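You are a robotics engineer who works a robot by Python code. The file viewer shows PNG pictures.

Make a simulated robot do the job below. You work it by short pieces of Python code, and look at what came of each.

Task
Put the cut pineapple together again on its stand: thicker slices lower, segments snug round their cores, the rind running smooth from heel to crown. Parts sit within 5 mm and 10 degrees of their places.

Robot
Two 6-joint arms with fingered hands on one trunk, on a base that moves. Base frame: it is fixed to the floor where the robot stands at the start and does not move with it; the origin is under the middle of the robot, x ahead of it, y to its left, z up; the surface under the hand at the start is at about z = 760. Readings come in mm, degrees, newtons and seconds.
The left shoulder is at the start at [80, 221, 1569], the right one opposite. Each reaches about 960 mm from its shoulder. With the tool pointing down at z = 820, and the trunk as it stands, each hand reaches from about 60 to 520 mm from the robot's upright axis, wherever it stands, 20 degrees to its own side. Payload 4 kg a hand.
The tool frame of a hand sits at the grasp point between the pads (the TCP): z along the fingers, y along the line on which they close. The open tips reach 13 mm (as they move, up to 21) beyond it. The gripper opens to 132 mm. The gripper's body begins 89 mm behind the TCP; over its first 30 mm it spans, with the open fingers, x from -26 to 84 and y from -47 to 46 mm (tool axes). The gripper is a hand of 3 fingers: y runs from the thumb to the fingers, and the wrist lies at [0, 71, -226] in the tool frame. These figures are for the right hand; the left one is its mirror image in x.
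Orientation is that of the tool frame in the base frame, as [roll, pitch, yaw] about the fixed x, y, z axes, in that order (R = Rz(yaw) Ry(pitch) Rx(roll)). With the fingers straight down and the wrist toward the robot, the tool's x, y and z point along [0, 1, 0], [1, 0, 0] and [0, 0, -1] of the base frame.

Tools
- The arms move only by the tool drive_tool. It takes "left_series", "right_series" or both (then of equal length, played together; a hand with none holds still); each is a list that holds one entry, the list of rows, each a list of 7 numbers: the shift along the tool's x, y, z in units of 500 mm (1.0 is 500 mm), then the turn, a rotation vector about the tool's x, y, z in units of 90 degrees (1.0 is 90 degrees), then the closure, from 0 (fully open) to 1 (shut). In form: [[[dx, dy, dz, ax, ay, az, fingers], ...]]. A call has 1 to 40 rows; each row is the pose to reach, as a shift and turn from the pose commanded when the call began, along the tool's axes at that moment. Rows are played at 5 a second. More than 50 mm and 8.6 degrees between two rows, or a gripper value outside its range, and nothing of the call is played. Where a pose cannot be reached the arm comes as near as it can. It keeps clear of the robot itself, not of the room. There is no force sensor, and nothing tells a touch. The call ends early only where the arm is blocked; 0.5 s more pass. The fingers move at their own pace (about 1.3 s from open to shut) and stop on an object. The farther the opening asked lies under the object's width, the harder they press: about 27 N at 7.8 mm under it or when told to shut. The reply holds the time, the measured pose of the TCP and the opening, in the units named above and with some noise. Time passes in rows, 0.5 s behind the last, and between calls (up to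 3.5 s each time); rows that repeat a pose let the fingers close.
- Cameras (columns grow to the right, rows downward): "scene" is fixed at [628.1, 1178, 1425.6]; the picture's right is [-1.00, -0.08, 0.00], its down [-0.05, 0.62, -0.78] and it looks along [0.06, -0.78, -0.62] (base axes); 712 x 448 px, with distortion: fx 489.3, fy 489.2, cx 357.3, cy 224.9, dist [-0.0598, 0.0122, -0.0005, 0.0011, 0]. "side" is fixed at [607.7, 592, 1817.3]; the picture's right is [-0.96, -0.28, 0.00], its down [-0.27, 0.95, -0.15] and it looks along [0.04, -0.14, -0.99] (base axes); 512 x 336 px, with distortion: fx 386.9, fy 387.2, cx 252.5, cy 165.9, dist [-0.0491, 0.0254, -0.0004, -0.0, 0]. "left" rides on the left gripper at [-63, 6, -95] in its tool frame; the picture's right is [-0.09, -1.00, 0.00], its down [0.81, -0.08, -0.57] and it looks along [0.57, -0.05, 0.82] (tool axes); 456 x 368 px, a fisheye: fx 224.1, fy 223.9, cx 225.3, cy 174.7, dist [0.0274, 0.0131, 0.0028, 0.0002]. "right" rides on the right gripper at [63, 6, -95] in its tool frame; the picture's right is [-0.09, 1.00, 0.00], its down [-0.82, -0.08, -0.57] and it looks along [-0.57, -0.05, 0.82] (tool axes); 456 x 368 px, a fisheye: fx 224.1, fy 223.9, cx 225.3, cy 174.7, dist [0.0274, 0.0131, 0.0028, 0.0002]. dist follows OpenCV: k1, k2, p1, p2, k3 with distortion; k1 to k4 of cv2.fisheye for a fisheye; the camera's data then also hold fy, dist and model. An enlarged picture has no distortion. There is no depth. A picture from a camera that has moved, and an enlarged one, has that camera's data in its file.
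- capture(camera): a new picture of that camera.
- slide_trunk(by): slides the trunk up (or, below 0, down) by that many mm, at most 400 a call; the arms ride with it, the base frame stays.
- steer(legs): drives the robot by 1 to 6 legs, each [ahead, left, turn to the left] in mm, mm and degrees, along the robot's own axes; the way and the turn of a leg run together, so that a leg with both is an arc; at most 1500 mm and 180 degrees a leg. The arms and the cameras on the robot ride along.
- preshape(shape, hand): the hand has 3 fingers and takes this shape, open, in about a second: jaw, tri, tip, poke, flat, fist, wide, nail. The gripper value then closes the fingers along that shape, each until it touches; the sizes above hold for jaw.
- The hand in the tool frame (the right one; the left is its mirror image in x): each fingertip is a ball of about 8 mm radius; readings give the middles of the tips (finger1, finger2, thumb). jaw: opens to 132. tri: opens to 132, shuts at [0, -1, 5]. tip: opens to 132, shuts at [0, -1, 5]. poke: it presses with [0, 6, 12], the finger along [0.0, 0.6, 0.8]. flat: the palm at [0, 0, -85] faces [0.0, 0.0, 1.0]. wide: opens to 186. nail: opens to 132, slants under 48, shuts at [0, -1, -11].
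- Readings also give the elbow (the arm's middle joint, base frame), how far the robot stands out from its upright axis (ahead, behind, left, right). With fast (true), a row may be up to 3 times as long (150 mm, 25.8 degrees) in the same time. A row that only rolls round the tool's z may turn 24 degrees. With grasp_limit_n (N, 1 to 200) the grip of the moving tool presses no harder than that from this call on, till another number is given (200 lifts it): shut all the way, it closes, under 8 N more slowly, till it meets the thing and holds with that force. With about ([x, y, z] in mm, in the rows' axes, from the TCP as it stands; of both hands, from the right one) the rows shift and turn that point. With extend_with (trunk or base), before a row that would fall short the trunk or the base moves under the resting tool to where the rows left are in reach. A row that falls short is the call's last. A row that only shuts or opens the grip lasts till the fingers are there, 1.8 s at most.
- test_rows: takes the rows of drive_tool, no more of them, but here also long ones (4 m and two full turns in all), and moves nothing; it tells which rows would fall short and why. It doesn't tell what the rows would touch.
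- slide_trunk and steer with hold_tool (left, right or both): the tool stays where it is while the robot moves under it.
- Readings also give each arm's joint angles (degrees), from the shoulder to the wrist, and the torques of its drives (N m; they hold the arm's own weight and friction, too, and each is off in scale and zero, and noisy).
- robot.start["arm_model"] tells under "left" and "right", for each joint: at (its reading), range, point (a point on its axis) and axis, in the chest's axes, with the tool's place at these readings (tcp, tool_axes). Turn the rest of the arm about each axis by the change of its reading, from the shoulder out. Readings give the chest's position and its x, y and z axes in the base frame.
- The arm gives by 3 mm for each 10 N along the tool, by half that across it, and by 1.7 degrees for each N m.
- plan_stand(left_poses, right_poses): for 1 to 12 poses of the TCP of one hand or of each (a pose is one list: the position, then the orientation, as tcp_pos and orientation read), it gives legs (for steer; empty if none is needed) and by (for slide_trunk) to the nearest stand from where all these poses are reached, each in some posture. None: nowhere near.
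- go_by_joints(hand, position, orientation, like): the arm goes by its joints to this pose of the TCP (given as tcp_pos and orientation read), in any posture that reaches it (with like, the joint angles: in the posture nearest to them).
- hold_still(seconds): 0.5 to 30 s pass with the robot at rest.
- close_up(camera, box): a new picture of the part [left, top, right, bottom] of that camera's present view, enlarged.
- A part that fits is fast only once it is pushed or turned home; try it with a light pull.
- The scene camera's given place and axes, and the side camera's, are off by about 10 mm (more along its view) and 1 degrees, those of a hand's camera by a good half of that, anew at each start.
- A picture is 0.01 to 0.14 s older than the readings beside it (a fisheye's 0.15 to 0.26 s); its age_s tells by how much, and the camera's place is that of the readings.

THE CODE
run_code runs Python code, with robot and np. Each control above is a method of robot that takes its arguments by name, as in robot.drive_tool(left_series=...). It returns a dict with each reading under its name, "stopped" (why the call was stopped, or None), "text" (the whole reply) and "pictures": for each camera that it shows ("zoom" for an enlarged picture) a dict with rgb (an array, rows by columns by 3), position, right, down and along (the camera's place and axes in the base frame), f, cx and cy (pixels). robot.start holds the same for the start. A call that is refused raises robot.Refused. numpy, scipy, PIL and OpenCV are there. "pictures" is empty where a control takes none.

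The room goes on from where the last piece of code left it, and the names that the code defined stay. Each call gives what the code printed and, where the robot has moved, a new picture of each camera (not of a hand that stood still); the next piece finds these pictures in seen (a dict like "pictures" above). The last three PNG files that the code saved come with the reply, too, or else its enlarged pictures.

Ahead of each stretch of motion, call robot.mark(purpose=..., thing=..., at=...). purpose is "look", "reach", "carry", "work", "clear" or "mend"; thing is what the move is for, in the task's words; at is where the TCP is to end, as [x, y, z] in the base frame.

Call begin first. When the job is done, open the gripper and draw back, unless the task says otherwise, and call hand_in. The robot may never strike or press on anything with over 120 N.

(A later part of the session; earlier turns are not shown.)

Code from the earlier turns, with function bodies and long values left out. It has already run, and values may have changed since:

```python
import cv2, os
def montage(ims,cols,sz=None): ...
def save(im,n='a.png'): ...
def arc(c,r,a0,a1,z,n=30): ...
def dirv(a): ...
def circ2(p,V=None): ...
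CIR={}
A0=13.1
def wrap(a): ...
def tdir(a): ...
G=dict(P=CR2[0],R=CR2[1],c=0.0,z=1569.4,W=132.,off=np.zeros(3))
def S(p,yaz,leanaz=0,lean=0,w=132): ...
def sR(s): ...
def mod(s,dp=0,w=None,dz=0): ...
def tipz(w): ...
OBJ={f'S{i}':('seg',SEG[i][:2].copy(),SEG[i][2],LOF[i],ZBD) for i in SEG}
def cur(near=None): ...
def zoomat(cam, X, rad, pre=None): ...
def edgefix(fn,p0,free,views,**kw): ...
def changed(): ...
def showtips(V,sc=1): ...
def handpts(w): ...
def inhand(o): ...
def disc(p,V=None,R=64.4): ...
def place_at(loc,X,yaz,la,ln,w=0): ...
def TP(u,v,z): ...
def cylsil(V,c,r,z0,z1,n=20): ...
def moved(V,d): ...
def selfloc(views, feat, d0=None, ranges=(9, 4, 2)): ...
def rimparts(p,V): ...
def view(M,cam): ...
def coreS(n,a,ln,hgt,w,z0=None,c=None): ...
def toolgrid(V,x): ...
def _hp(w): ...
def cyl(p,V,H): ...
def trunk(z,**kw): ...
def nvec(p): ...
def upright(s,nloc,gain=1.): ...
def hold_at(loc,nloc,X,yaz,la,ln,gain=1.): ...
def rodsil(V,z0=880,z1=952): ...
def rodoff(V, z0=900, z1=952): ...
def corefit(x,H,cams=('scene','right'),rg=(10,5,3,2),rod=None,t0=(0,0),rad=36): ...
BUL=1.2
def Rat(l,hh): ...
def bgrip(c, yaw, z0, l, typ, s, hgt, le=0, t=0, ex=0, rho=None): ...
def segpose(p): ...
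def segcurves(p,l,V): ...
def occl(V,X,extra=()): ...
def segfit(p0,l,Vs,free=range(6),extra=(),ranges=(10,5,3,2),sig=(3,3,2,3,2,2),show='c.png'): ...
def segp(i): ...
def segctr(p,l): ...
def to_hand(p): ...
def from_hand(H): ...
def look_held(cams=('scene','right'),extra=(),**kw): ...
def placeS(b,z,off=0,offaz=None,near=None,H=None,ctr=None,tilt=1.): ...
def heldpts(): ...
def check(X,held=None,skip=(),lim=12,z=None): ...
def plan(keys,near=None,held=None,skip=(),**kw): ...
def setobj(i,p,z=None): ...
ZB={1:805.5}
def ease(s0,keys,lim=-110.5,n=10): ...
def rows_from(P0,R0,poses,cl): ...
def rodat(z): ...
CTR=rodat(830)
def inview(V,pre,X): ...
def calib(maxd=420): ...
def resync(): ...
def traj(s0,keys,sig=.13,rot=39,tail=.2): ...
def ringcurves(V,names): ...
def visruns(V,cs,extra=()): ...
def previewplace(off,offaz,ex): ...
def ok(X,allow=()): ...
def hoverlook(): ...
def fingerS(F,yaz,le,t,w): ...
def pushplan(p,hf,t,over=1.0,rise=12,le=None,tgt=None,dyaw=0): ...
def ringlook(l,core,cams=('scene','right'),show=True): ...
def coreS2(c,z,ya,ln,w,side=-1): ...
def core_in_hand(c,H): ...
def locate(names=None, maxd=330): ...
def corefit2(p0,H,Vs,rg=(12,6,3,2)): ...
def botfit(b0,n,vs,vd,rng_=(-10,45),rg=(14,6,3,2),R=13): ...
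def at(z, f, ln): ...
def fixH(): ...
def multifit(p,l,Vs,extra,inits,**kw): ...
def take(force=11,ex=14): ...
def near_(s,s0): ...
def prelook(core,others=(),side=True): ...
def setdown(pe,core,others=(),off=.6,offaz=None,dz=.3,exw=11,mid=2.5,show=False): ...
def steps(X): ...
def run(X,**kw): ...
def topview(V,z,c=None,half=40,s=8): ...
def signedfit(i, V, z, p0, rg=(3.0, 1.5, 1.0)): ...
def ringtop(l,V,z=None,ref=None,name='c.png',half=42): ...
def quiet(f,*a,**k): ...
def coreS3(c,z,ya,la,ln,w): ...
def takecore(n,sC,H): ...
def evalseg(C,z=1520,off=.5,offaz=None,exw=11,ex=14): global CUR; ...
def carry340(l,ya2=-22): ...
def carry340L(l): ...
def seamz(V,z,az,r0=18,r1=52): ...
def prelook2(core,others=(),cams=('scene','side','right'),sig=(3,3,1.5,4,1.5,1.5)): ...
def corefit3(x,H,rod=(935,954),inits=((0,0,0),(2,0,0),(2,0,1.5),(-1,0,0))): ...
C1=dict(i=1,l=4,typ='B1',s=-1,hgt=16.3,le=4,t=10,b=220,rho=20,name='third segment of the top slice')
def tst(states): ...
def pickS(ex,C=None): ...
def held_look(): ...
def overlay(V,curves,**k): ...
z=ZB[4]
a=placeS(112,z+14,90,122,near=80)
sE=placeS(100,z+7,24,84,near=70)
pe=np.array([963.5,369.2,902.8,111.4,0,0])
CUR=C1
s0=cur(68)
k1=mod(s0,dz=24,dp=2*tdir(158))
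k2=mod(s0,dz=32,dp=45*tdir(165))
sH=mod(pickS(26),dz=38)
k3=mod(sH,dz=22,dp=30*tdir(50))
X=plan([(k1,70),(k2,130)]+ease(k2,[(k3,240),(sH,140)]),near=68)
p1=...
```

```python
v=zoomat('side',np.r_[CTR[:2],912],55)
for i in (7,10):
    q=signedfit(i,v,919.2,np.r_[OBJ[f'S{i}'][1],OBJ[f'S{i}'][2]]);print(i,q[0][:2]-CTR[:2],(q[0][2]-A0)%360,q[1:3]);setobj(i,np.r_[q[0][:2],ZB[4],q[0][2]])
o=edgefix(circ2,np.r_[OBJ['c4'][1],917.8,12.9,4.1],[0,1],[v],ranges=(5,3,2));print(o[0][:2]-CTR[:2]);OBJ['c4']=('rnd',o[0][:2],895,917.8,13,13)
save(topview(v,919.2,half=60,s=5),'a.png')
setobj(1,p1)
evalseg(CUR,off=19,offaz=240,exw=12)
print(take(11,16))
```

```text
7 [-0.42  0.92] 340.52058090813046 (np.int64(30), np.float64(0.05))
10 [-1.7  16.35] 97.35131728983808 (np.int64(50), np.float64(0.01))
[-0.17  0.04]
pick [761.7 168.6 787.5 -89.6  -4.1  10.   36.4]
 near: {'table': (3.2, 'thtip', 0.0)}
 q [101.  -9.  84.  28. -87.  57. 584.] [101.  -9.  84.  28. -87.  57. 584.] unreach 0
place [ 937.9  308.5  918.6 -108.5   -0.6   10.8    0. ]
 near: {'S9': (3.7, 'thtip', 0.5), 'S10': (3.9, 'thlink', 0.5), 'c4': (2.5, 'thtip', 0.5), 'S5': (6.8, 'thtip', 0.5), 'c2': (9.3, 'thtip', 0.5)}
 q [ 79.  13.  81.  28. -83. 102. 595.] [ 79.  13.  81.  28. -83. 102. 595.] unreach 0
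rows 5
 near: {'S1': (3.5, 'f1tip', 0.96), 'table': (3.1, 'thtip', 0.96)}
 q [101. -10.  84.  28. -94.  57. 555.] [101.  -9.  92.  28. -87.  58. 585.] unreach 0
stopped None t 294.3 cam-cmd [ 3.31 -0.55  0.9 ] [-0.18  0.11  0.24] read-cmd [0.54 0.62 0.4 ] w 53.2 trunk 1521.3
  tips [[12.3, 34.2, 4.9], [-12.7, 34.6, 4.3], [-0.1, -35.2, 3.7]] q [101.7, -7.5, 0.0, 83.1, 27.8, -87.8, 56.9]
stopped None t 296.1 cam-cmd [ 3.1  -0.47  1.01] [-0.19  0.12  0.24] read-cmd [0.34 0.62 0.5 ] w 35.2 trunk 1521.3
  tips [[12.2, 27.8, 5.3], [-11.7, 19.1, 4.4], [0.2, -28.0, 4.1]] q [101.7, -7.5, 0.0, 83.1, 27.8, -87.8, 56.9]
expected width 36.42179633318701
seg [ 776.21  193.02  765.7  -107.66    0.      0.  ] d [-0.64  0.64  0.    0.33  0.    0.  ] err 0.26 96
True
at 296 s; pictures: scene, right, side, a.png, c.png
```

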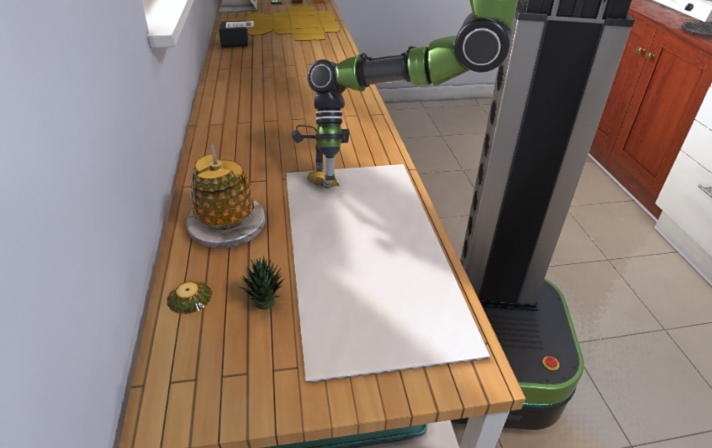

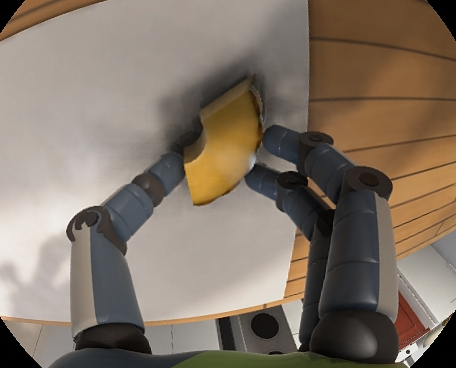

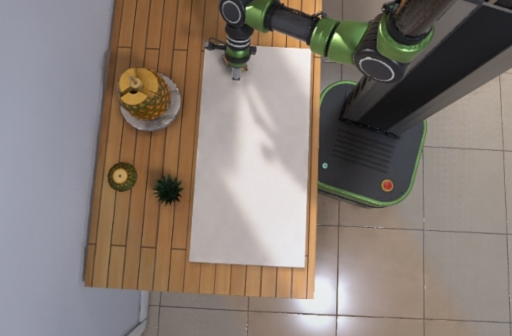

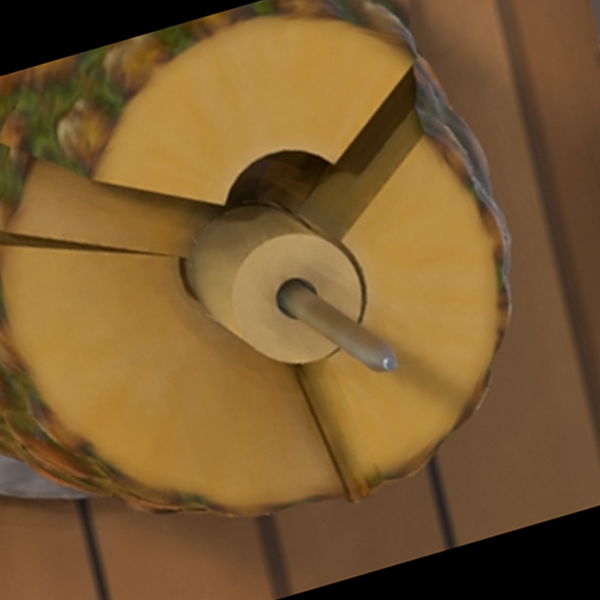

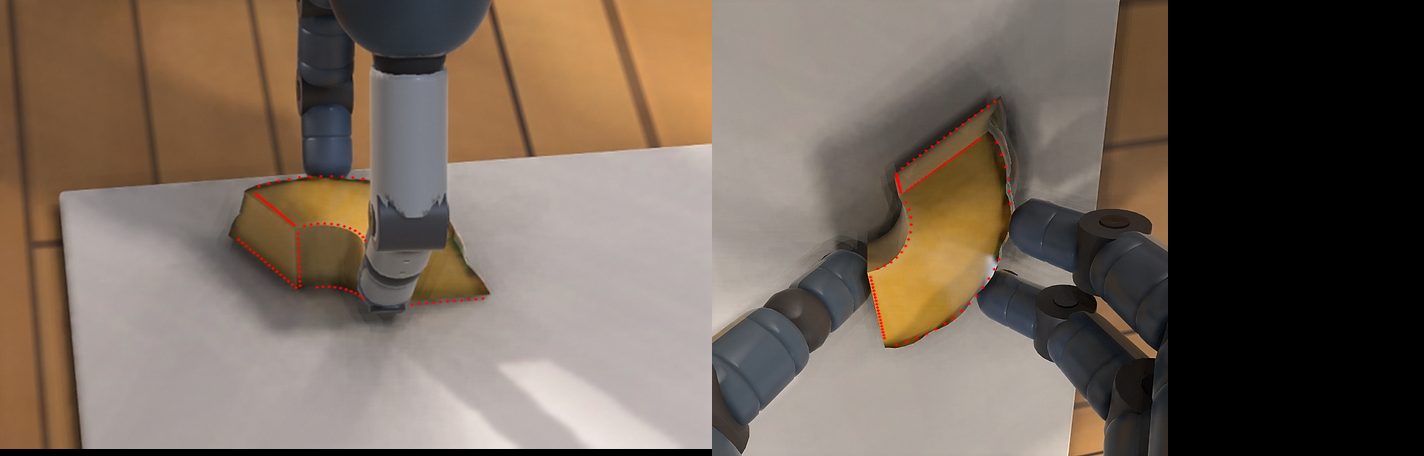

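```python
s0=cur(-88);z=ZB[4]
k1=mod(s0,dz=45);a=placeS(224,z+15,105,213,near=-105);b_=placeS(220.5,z+10,50,222,near=-110);sE=placeS(220,z+7,26,232,near=-110)
X=plan([(mod(s0,dz=8),60),(k1,120)]+ease(k1,[(a,210),(b_,130),(sE,60)]),near=-88,held=heldpts(),skip=('S1',))
robot.mark(purpose='carry',thing=CUR['name'],at=placeS(220,ZB[4],19,240)[:3].tolist())
if ok(X): r=run(X);pa,pb=prelook2('c4',('S7','S10'),sig=(3,3,2,4,3,3))
```

```text
rows 14
 near: {'table': (4.6, 'thtip', 0.0), 'table*': (0.1, 'held', 0.0), 'S9*': (7.0, 'held', 0.89), 'S9': (11.5, 'thtip', 0.94), 'c4': (10.5, 'thtip', 0.99)}
 q [ 80. -10.  83.  28. -94.  57. 532.] [101.  12.  97.  30. -85. 103. 587.] unreach 0
stopped None t 299.0 cam-cmd [ 1.99 -0.95 -0.11] [-0.21 -0.16  0.1 ] read-cmd [ 0.73 -1.47  0.4 ] w 33.0 trunk 1521.5
  tips [[11.7, 27.8, 5.5], [-12.1, 18.0, 4.9], [0.4, -26.1, 4.1]] q [80.0, 12.6, 0.0, 83.1, 28.3, -85.1, 102.1]
hand true-cmd [ 0.   -1.67  0.  ] (np.float64(0.5460983873273861), 54)
expected [ 954.58  319.01  903.5  -126.9     0.      0.  ]
scene seg [ 953.44  324.6   903.5  -119.44    0.      0.  ] d [-1.14  5.59  0.    7.46  0.    0.  ] err 0.66 44
side seg [ 954.68  319.48  903.5  -125.82    0.      0.  ] d [0.1  0.47 0.   1.08 0.   0.  ] err 0.23 42
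right seg [ 953.63  318.46  903.5  -124.5     0.      0.  ] d [-0.95 -0.55  0.    2.4   0.    0.  ] err 0.26 101
[ 952.92  320.08  903.   -124.22   -0.51   -0.79] ['0.35', '159']
[ 954.44  318.52  902.33 -126.72   -0.36    0.08] ['0.4', '141']
[ 954.34  318.56  902.31 -126.53   -0.22   -0.16] ['0.4', '135']
at 299 s; pictures: scene, right, side
```

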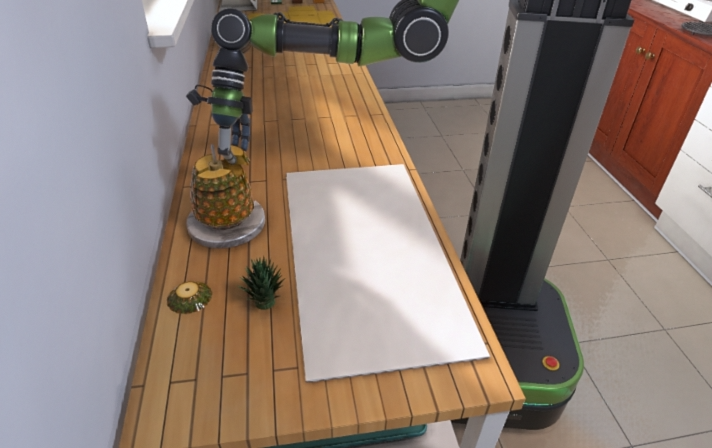

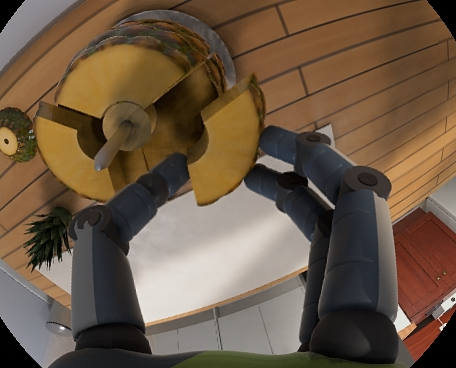

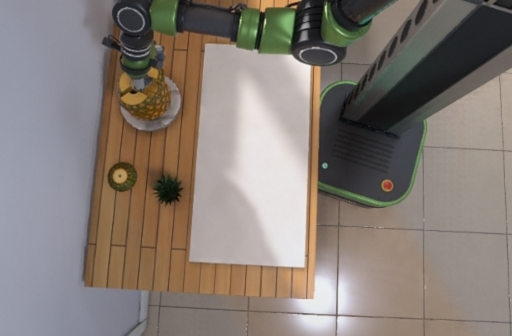

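View /workdir/runs/start0/c.png

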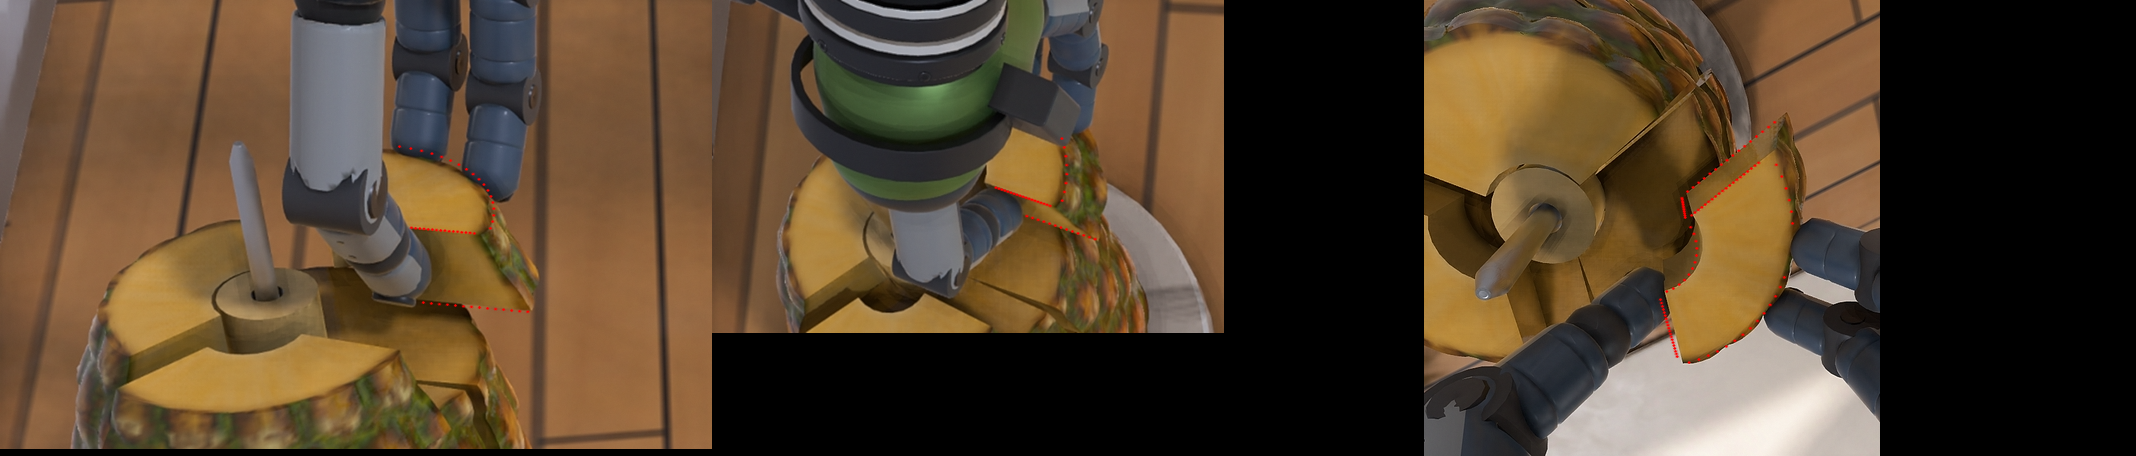

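```python
pe=np.array([953.9,319.8,902.7,-125.,0,0])
out=setdown(pe,'c4',('S7','S10'),off=18,offaz=239,dz=.3,exw=12,mid=2)
```

```text
rows 5
 near: {'S9': (5.6, 'thtip', 0.96), 'S9*': (0.3, 'held', 0.96), 'c4': (1.4, 'thtip', 0.88), 'S10': (5.8, 'thlink', 0.96), 'rod': (11.5, 'thtip', 0.96), 'S5': (11.1, 'thtip', 0.96), 'c2': (11.4, 'thtip', 0.96)}
 q [ 79.  12.  81.  28. -85. 103. 587.] [ 80.  13.  83.  28. -82. 104. 595.] unreach 0
stopped None t 300.5 cam-cmd [ 2.79 -1.21 -0.88] [-0.29  0.08  0.15] read-cmd [1.69 1.48 0.2 ] w 33.0 trunk 1521.5
  tips [[11.7, 27.8, 5.5], [-12.1, 18.0, 4.9], [0.4, -26.1, 4.1]] q [79.0, 13.9, 0.0, 80.4, 27.8, -82.6, 104.1]
stopped None t 301.6 cam-cmd [ 2.58 -1.23 -0.97] [-0.29  0.08  0.16] read-cmd [1.39 1.38 0.2 ] w 48.0 trunk 1521.5
  tips [[11.6, 31.9, 5.2], [-12.1, 31.0, 5.4], [0.6, -33.7, 4.0]] q [79.0, 13.9, 0.0, 80.4, 27.8, -82.6, 104.1]
seg [ 959.06  330.7   896.5  -126.76   -0.     -0.  ] d [-0.93  3.57  0.    0.14  0.    0.  ] err 0.19 47
   off [ -6.46 -13.56] b -139.9
seg [ 960.22  327.93  896.5  -126.51   -0.     -0.  ] d [0.22 0.8  0.   0.39 0.   0.  ] err 0.22 96
   off [ -5.31 -16.33] b -139.6
core by hand cam [-1.77  0.88] 0.52
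at 302 s; pictures: scene, right, side, c.png
```

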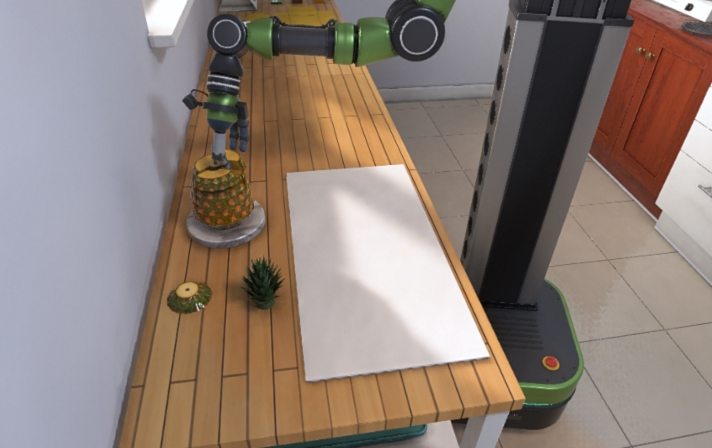

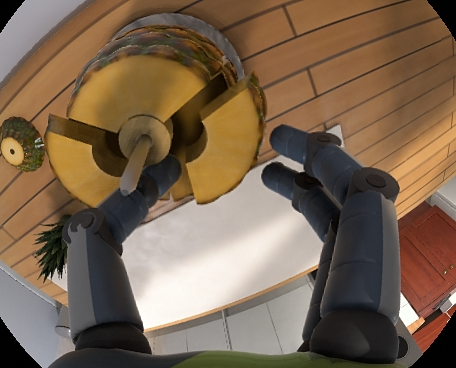

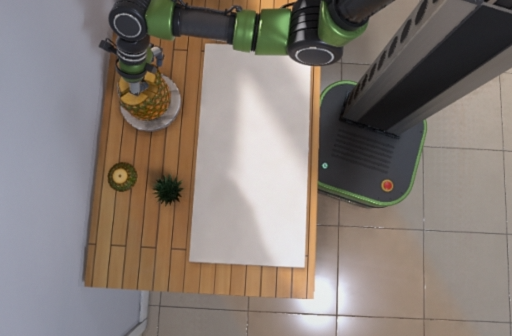

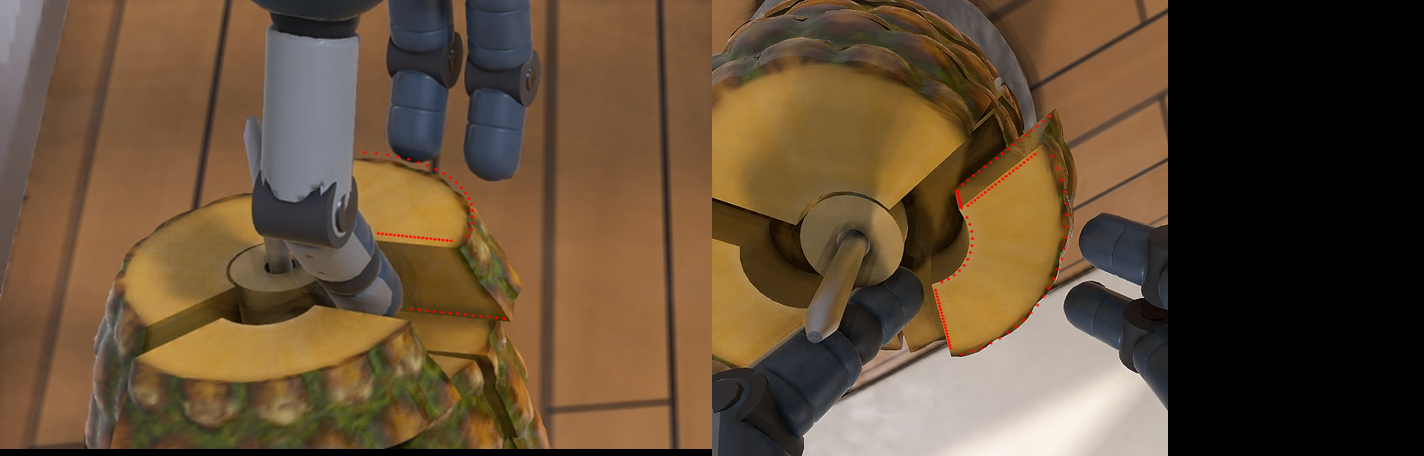

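```python
v=zoomat('right',np.r_[CTR[:2],915],60)
oc=edgefix(circ2,np.r_[CTR[:2]+[-1.5,.8],917.8,12.9,4.1],[0,1],[v],ranges=(6,3,2));print('core hand cam',oc[0][:2]-CTR[:2],oc[1])
setobj(1,np.array([960.2,327.9,ZB[4],-126.5]))
o=ringtop(4,v,z=919.2,half=60)
vs=zoomat('side',np.r_[CTR[:2],912],55);o2=ringtop(4,vs,z=919.2,half=60,name='a.png')
```

```text
core hand cam [-1.71  0.81] 0.56
S1 off [ -5.43 -16.2 ] |17.1| radial 16.3 b 220.6 49 0.05
S7 off [-1.19  0.61] |1.3| radial -1.2 b 340.5 49 0.04
S10 off [-2.37 16.47] |16.6| radial 16.3 b 97.2 32 0.04
S1 off [ -5.28 -15.82] |16.7| radial 15.9 b 220.9 15 0.03
S7 off [-0.52  1.  ] |1.1| radial -0.6 b 340.3 15 0.02
S10 off [-1.71 16.33] |16.4| radial 15.9 b 97.3 29 0.0
at 302 s; pictures: c.png, a.png
```

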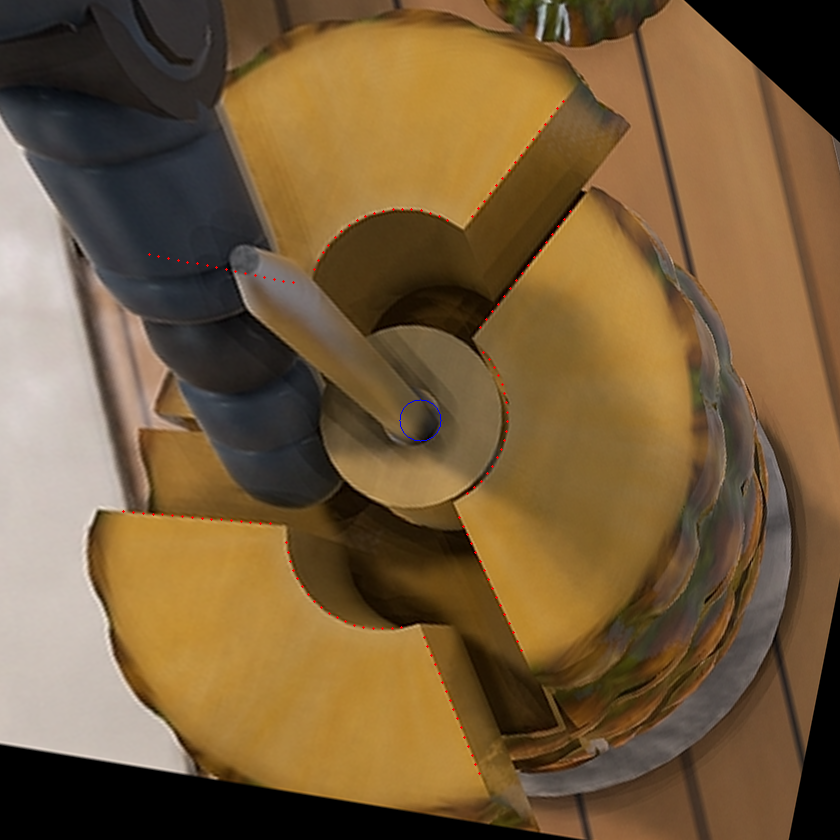

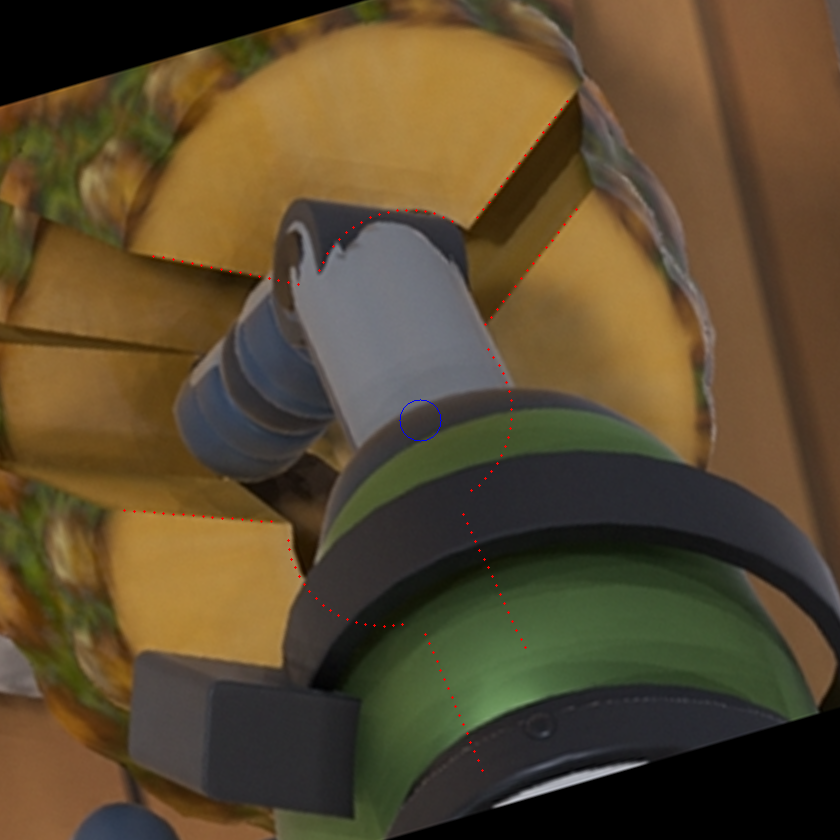

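```python
dl=np.array([.8,0,0])
setobj(1,np.r_[CTR[:2]+[-4.8,-16.0],ZB[4],220.7+A0]);setobj(10,np.r_[CTR[:2]+[-1.7,16.35],ZB[4],97.3+A0]);setobj(7,np.r_[CTR[:2]+[-.45,.95],ZB[4],340.4+A0])
hf=10;Rr=Rat(4,hf)+8*np.hypot(1,11/23.1);print(Rr,BUL)
def contact(i,tc,tb):
    p=segp(i);best=None;th=np.radians(wrap(tb+A0-p[3]))
    for ph in np.arange(-40,40,.1):
        a=np.r_[p[:2],0]+Rr*dirv(p[3]+ph);b=np.r_[tc,0]+Rr*dirv(tb+A0+ph);m=b-a;s=np.linalg.norm(m);m/=s
        rc=(Rr-8)*dirv(p[3]+ph)-27.9*dirv(p[3]);e=np.cross(rc,m)[2];err=abs(e*s/(20**2+rc@rc)-th)
        if best is None or err<best[0]: best=(err,ph,a,b,m)
    print(i,'phi',round(best[1],1),'dir',best[4],'contact angle',round(np.degrees(np.arccos(-best[4]@dirv(p[3]+best[1]))),1));return best[2:]
tc=CTR[:2]+[-.3,.2]
a1,b1,m1=contact(1,tc,220.3);a2,b2,m2=contact(10,tc,100.3)
def straddle(F,T,z):
    d=(F-T)[:2];L=np.linalg.norm(d);y=np.sqrt(L*L-144)/2;ya=np.degrees(np.arctan2(d[1],d[0]))-A0-np.degrees(np.arctan2(12,2*y));w=2*y-16.3
    s=S(np.r_[(F+T)[:2]/2,z],-110+wrap(ya+110),0,0,w);s[:3]-=sR(s)@np.array([6,-.3,tipz(w)-.4]);return s
sA=straddle(a1-4.5*m1,a2-4.5*m2,ZB[4]+hf);sB=straddle(b1+1.2*m1,b2+1.2*m2,ZB[4]+hf);print(sA,sB)
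s0=mod(cur(-109),dp=dl);k1=mod(s0,dz=24,dp=1.*tdir(160));k1[4:6]*=.6
k2=mod(sA,dz=24,w=sA[6]+3);k3=mod(sA,dz=12,w=sA[6])
X,Xd=traj(s0,[(k1,55),(k2,80),(k3,60),(sA,45)],tail=0);print(len(X));G['nearplan']=check(Xd)
check([sA+t*(sB-sA) for t in np.linspace(0,1,8)],skip=('S1','S10'))
```

```text
57.2772103105614 1.2
1 phi 9.3 dir [0.25 0.97 0.  ] contact angle 12.7
10 phi -8.1 dir [-0.09 -1.    0.  ] contact angle 17.4
[ 936.93  347.86  910.83 -114.75    0.      0.    132.58] [ 938.7   347.63  911.   -115.62    0.      0.     87.35]
12
 near: {'S1': (2.2, 'f1tip', 0.0), 'S5': (6.2, 'thtip', 0.0), 'S9': (4.6, 'thtip', 0.0), 'S10': (2.0, 'thlink', 0.02), 'c2': (8.3, 'thtip', 0.0), 'c4': (0.3, 'thtip', 0.05), 'rod': (10.6, 'thtip', 0.03)}
 q [ 79.  13.  77.  28. -86. 104. 585.] [ 80.  14.  84.  38. -78. 109. 608.] unreach 0
 near: {'S5': (1.9, 'thtip', 0.88), 'S9': (2.3, 'f1tip', 0.88)}
 q [ 79.  14.  77.  38. -78. 107. 608.] [ 79.  14.  77.  38. -77. 107. 609.] unreach 0
at 302 s; pictures: none, as the robot has not moved
```

```python
hf=11.5;Rr=Rat(4,hf)+8*np.hypot(1,11/23.1)
a1,b1,m1=contact(1,tc,220.3);a2,b2,m2=contact(10,tc,100.3)
sA=straddle(a1-4.5*m1,a2-4.5*m2,ZB[4]+hf);sB=straddle(b1+1.2*m1,b2+1.2*m2,ZB[4]+hf)
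k1=mod(s0,dz=23,dp=1.5*tdir(160));k1[4:6]*=.6;k2=mod(sA,dz=22,w=sA[6]+2);k3=mod(sA,dz=11,w=sA[6])
X,Xd=traj(s0,[(k1,55),(k2,80),(k3,60),(sA,45)],tail=0);G['nearplan']=check(Xd);X[:,:3]-=dl
robot.mark(purpose='reach',thing='the two outer segments of the top slice',at=(sA[:3]-dl).tolist())
if ok(X,allow=('c4',)):
    r=run(X);v=zoomat('right',np.r_[CTR[:2],915],80);o=ringtop(4,v,z=919.2,half=75)
```

```text
1 phi 9.1 dir [0.25 0.97 0.  ] contact angle 12.9
10 phi -7.9 dir [-0.09 -1.    0.  ] contact angle 17.5
 near: {'S1': (2.2, 'f1tip', 0.0), 'S5': (6.2, 'thtip', 0.0), 'S9': (4.6, 'thtip', 0.0), 'S10': (2.0, 'thlink', 0.02), 'c2': (8.3, 'thtip', 0.0), 'c4': (0.3, 'thtip', 0.03), 'rod': (10.6, 'thtip', 0.02)}
 q [ 79.  13.  77.  28. -86. 104. 585.] [ 80.  14.  84.  38. -78. 109. 607.] unreach 0
stopped None t 304.4 cam-cmd [ 4.07  0.28 -0.54] [ 0.01  0.05 -0.07] read-cmd [ 2.23  0.84 -0.5 ] w 131.2 trunk 1521.5
  tips [[12.0, 73.9, 5.0], [-12.7, 72.4, 4.9], [-0.4, -73.8, 3.3]] q [79.7, 14.5, 0.0, 77.0, 38.2, -78.5, 106.6]
S1 off [ -4.99 -16.27] |17.0| radial 16.0 b 220.3 46 0.05
S7 off [-1.02  0.23] |1.0| radial -1.0 b 340.5 50 0.05
S10 off [-2.27 15.39] |15.6| radial 15.2 b 97.3 47 0.09
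at 304 s; pictures: scene, right, side, c.png
```

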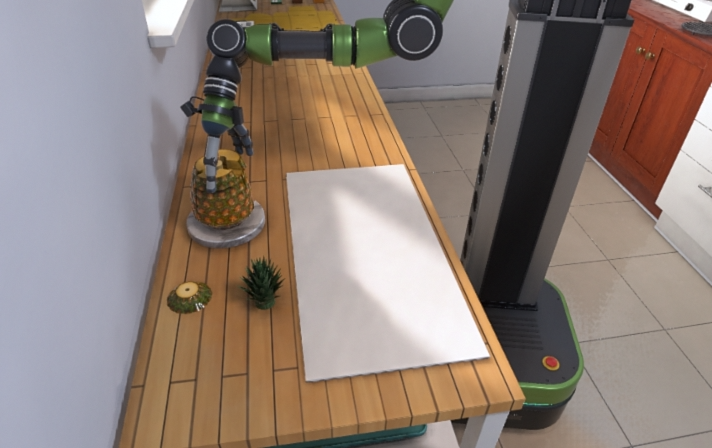

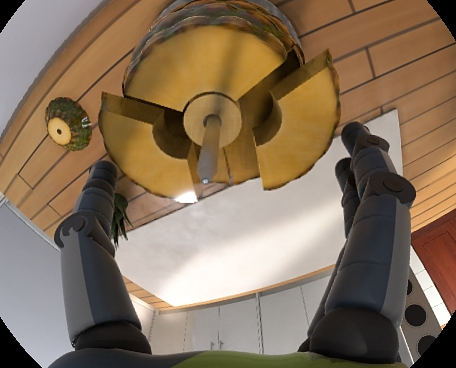

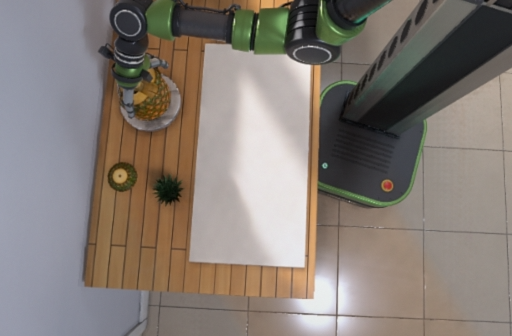

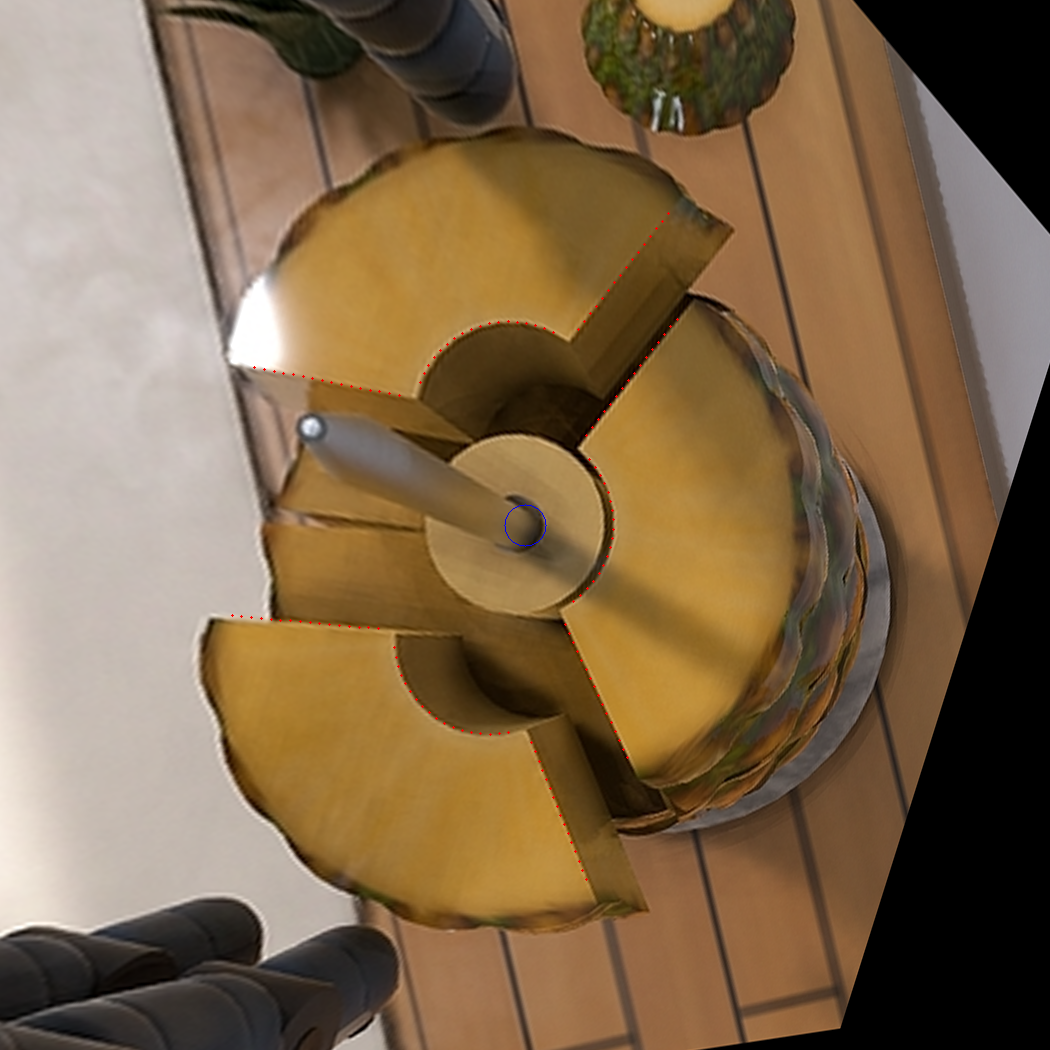

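```python
dl2=np.array([.6,.6,0]);sc=cur(-115)
X=np.array([sc+t*(mod(sB,dp=-dl2)-sc) for t in np.linspace(0,1,9)[1:]])
robot.mark(purpose='work',thing='the two outer segments of the top slice, snug to the core',at=X[-1][:3].tolist())
r=run(X,grasp_limit_n=5)
setobj(1,np.r_[tc,ZB[4],220.3+A0]);setobj(10,np.r_[tc,ZB[4],100.3+A0])
v=zoomat('right',np.r_[CTR[:2],915],65);o=ringtop(4,v,z=919.2,half=55)
vs=zoomat('side',np.r_[CTR[:2],912],55);o2=ringtop(4,vs,z=919.2,half=55,name='a.png')
```

```text
stopped None t 306.5 cam-cmd [ 2.88 -1.95  0.05] [-0.11  0.18 -0.16] read-cmd [ 1.53 -0.63 -1.3 ] w 85.7 trunk 1521.5
  tips [[12.0, 52.1, 4.5], [-11.8, 51.1, 5.8], [0.0, -52.1, 3.8]] q [79.8, 14.7, 0.0, 76.7, 38.0, -78.0, 107.3]
S1 off [-1.32 -2.4 ] |2.7| radial 2.7 b 221.5 49 0.05
S7 off [-1.1   1.01] |1.5| radial -1.2 b 340.5 49 0.05
S10 off [-1.42  0.17] |1.4| radial 0.7 b 99.6 30 0.05
S1 off [-0.37 -0.59] |0.7| radial 0.7 b 220.2 9 0.06
S7 off [-0.45  0.95] |1.1| radial -0.6 b 340.4 0 0.0
S10 off [-0.95 -0.37] |1.0| radial 0.0 b 99.3 18 0.05
at 307 s; pictures: scene, right, side, c.png, a.png
```

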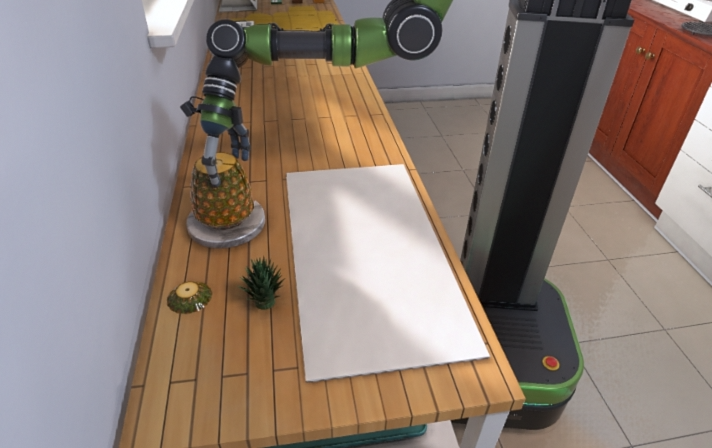

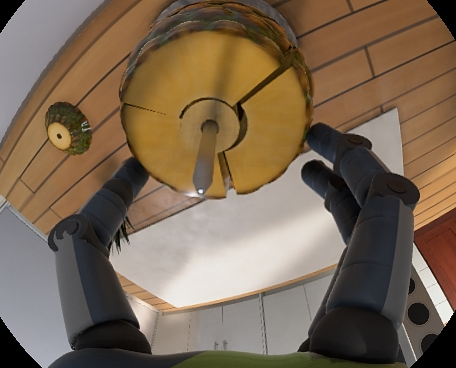

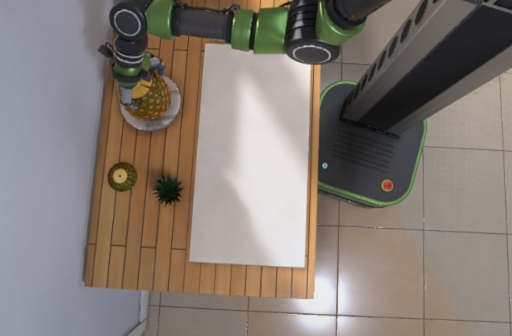

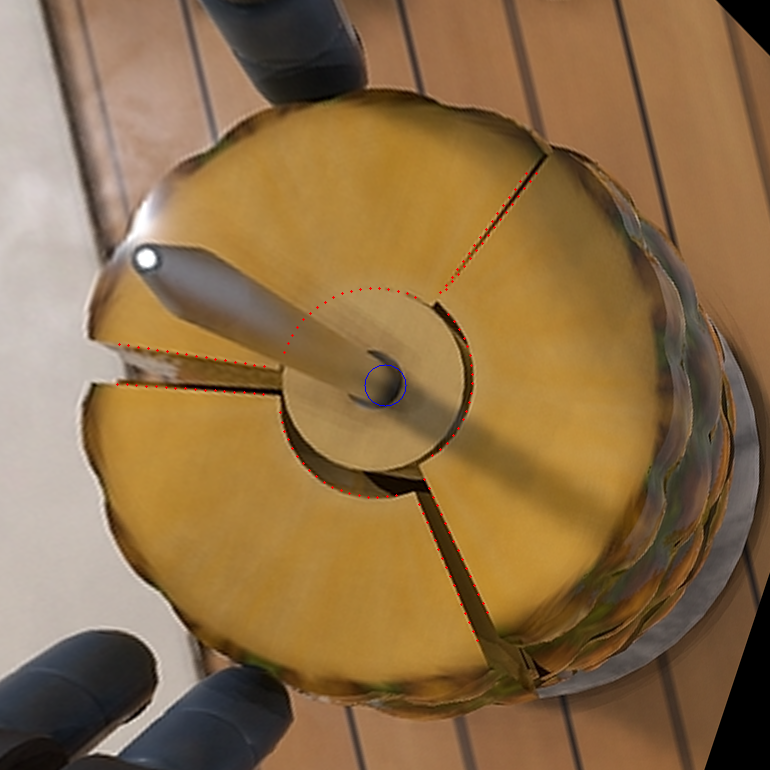

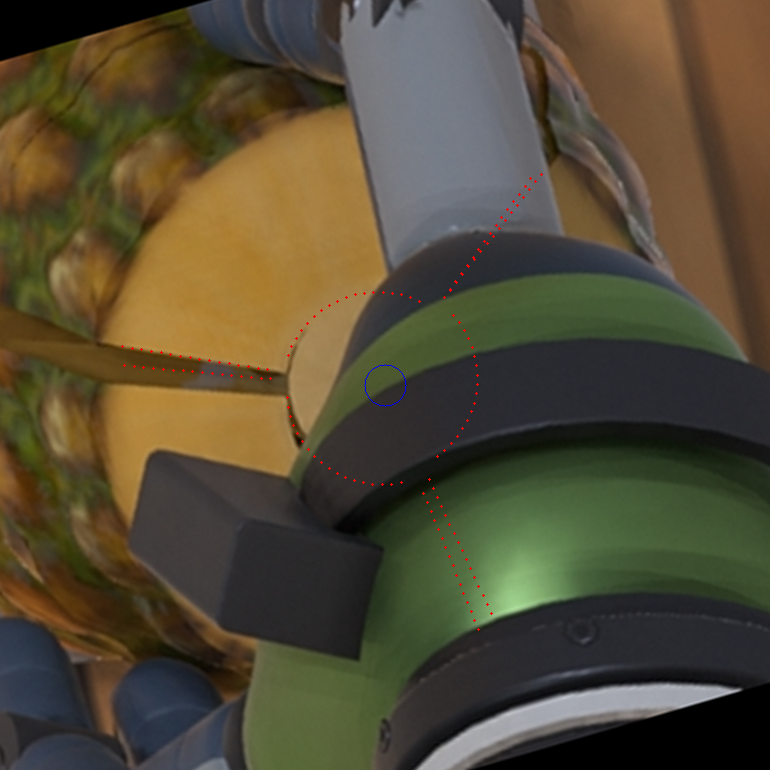

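```python
sc=cur(-115);X=np.array([mod(sc,dp=t*np.array([.5,2.7,0])) for t in (.35,.7,1)])
r=run(X)
v=zoomat('right',np.r_[CTR[:2],915],65);o=ringtop(4,v,z=919.2,half=55)
oc=edgefix(circ2,np.r_[CTR[:2]+[-1.5,.8],917.8,12.9,4.1],[0,1],[v],ranges=(6,3,2));print('core hand cam',oc[0][:2]-CTR[:2],oc[1])
```

```text
stopped None t 307.7 cam-cmd [2.42 0.11 0.08] [-0.16  0.23 -0.2 ] read-cmd [ 1.23 -0.93  0.8 ] w 85.7 trunk 1521.5
  tips [[12.0, 52.1, 4.5], [-11.8, 51.1, 5.8], [0.0, -52.1, 3.8]] q [79.4, 14.9, 0.0, 76.6, 37.9, -77.8, 107.6]
S1 off [-0.78  0.4 ] |0.9| radial 0.1 b 221.7 40 0.05
S7 off [-0.97  0.98] |1.4| radial -1.1 b 340.5 50 0.04
S10 off [-2.27 -0.36] |2.3| radial 0.5 b 98.5 25 0.02
core hand cam [-1.97  0.8 ] 0.26
at 308 s; pictures: scene, right, side, c.png
```

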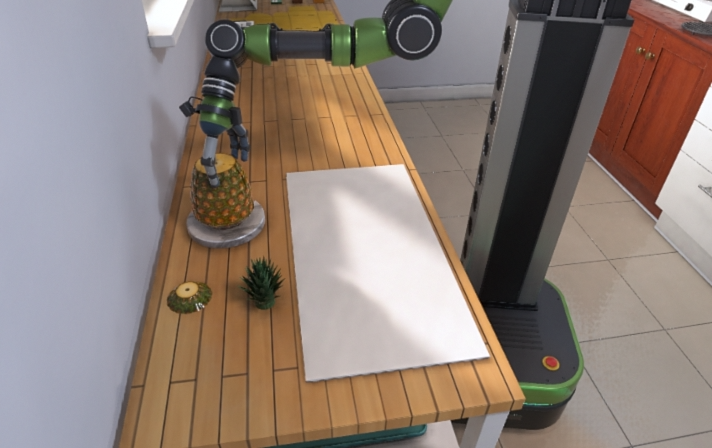

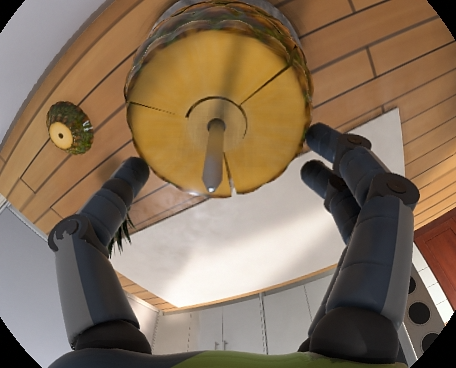

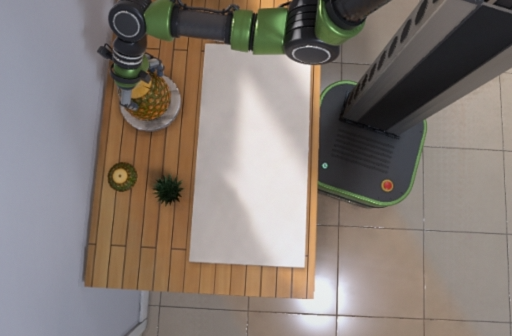

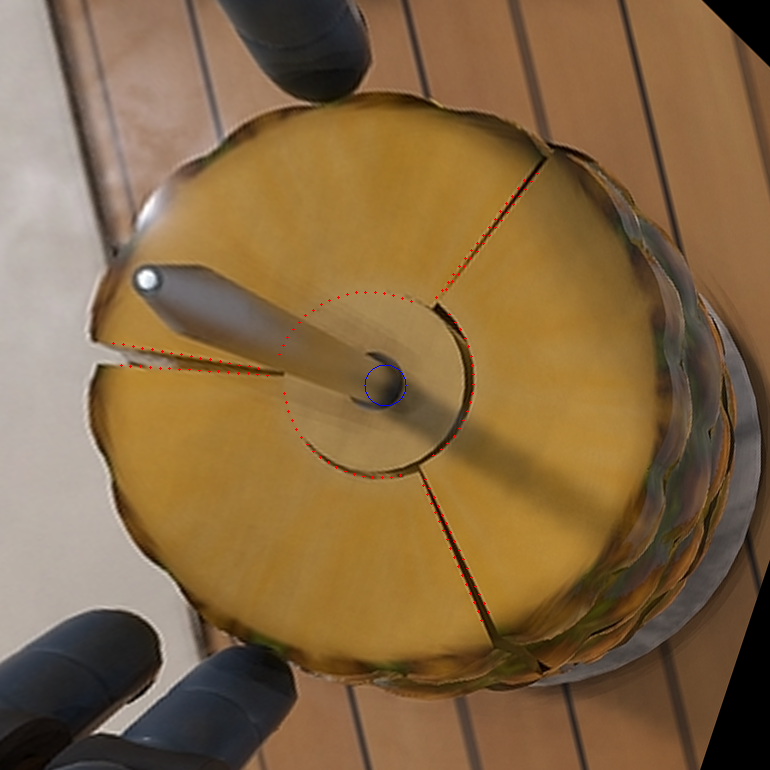

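```python
for i,q in ((1,[-.3,.4,221.7]),(7,[-.45,.95,340.4]),(10,[-.9,0,99.4])): setobj(i,np.r_[CTR[:2]+q[:2],ZB[4],q[2]+A0])
cp=np.r_[OBJ['cap'][1],770]
Vs=[zoomat(c,cp,48) for c in('scene','side','right')]
def prof(c,pr): return [arc(c,r,0,354,759.7+h,60) for r,h in pr]
pr=[(41,0),(20,20.5)]
save(montage([cv2.resize(overlay(v,prof(cp[:2],pr),box=(0,0,999,999)),None,fx=1.3,fy=1.3) for v in Vs],3),'a.png')
cr=np.r_[OBJ['crown'][1],800];Vc=[zoomat(c,cr,70) for c in('scene','side')];save(montage([cv2.resize(v['img'],None,fx=1.5,fy=1.5) for v in Vc],2),'b.png')
print(CIR.keys(),CIR.get('cap'))
```

```text
dict_keys(['c1', 'c2', 'c3', 'c4', 'heel', 'cap']) [975.68 568.79 780.16  20.12   4.1 ]
at 308 s; pictures: none, as the robot has not moved
```

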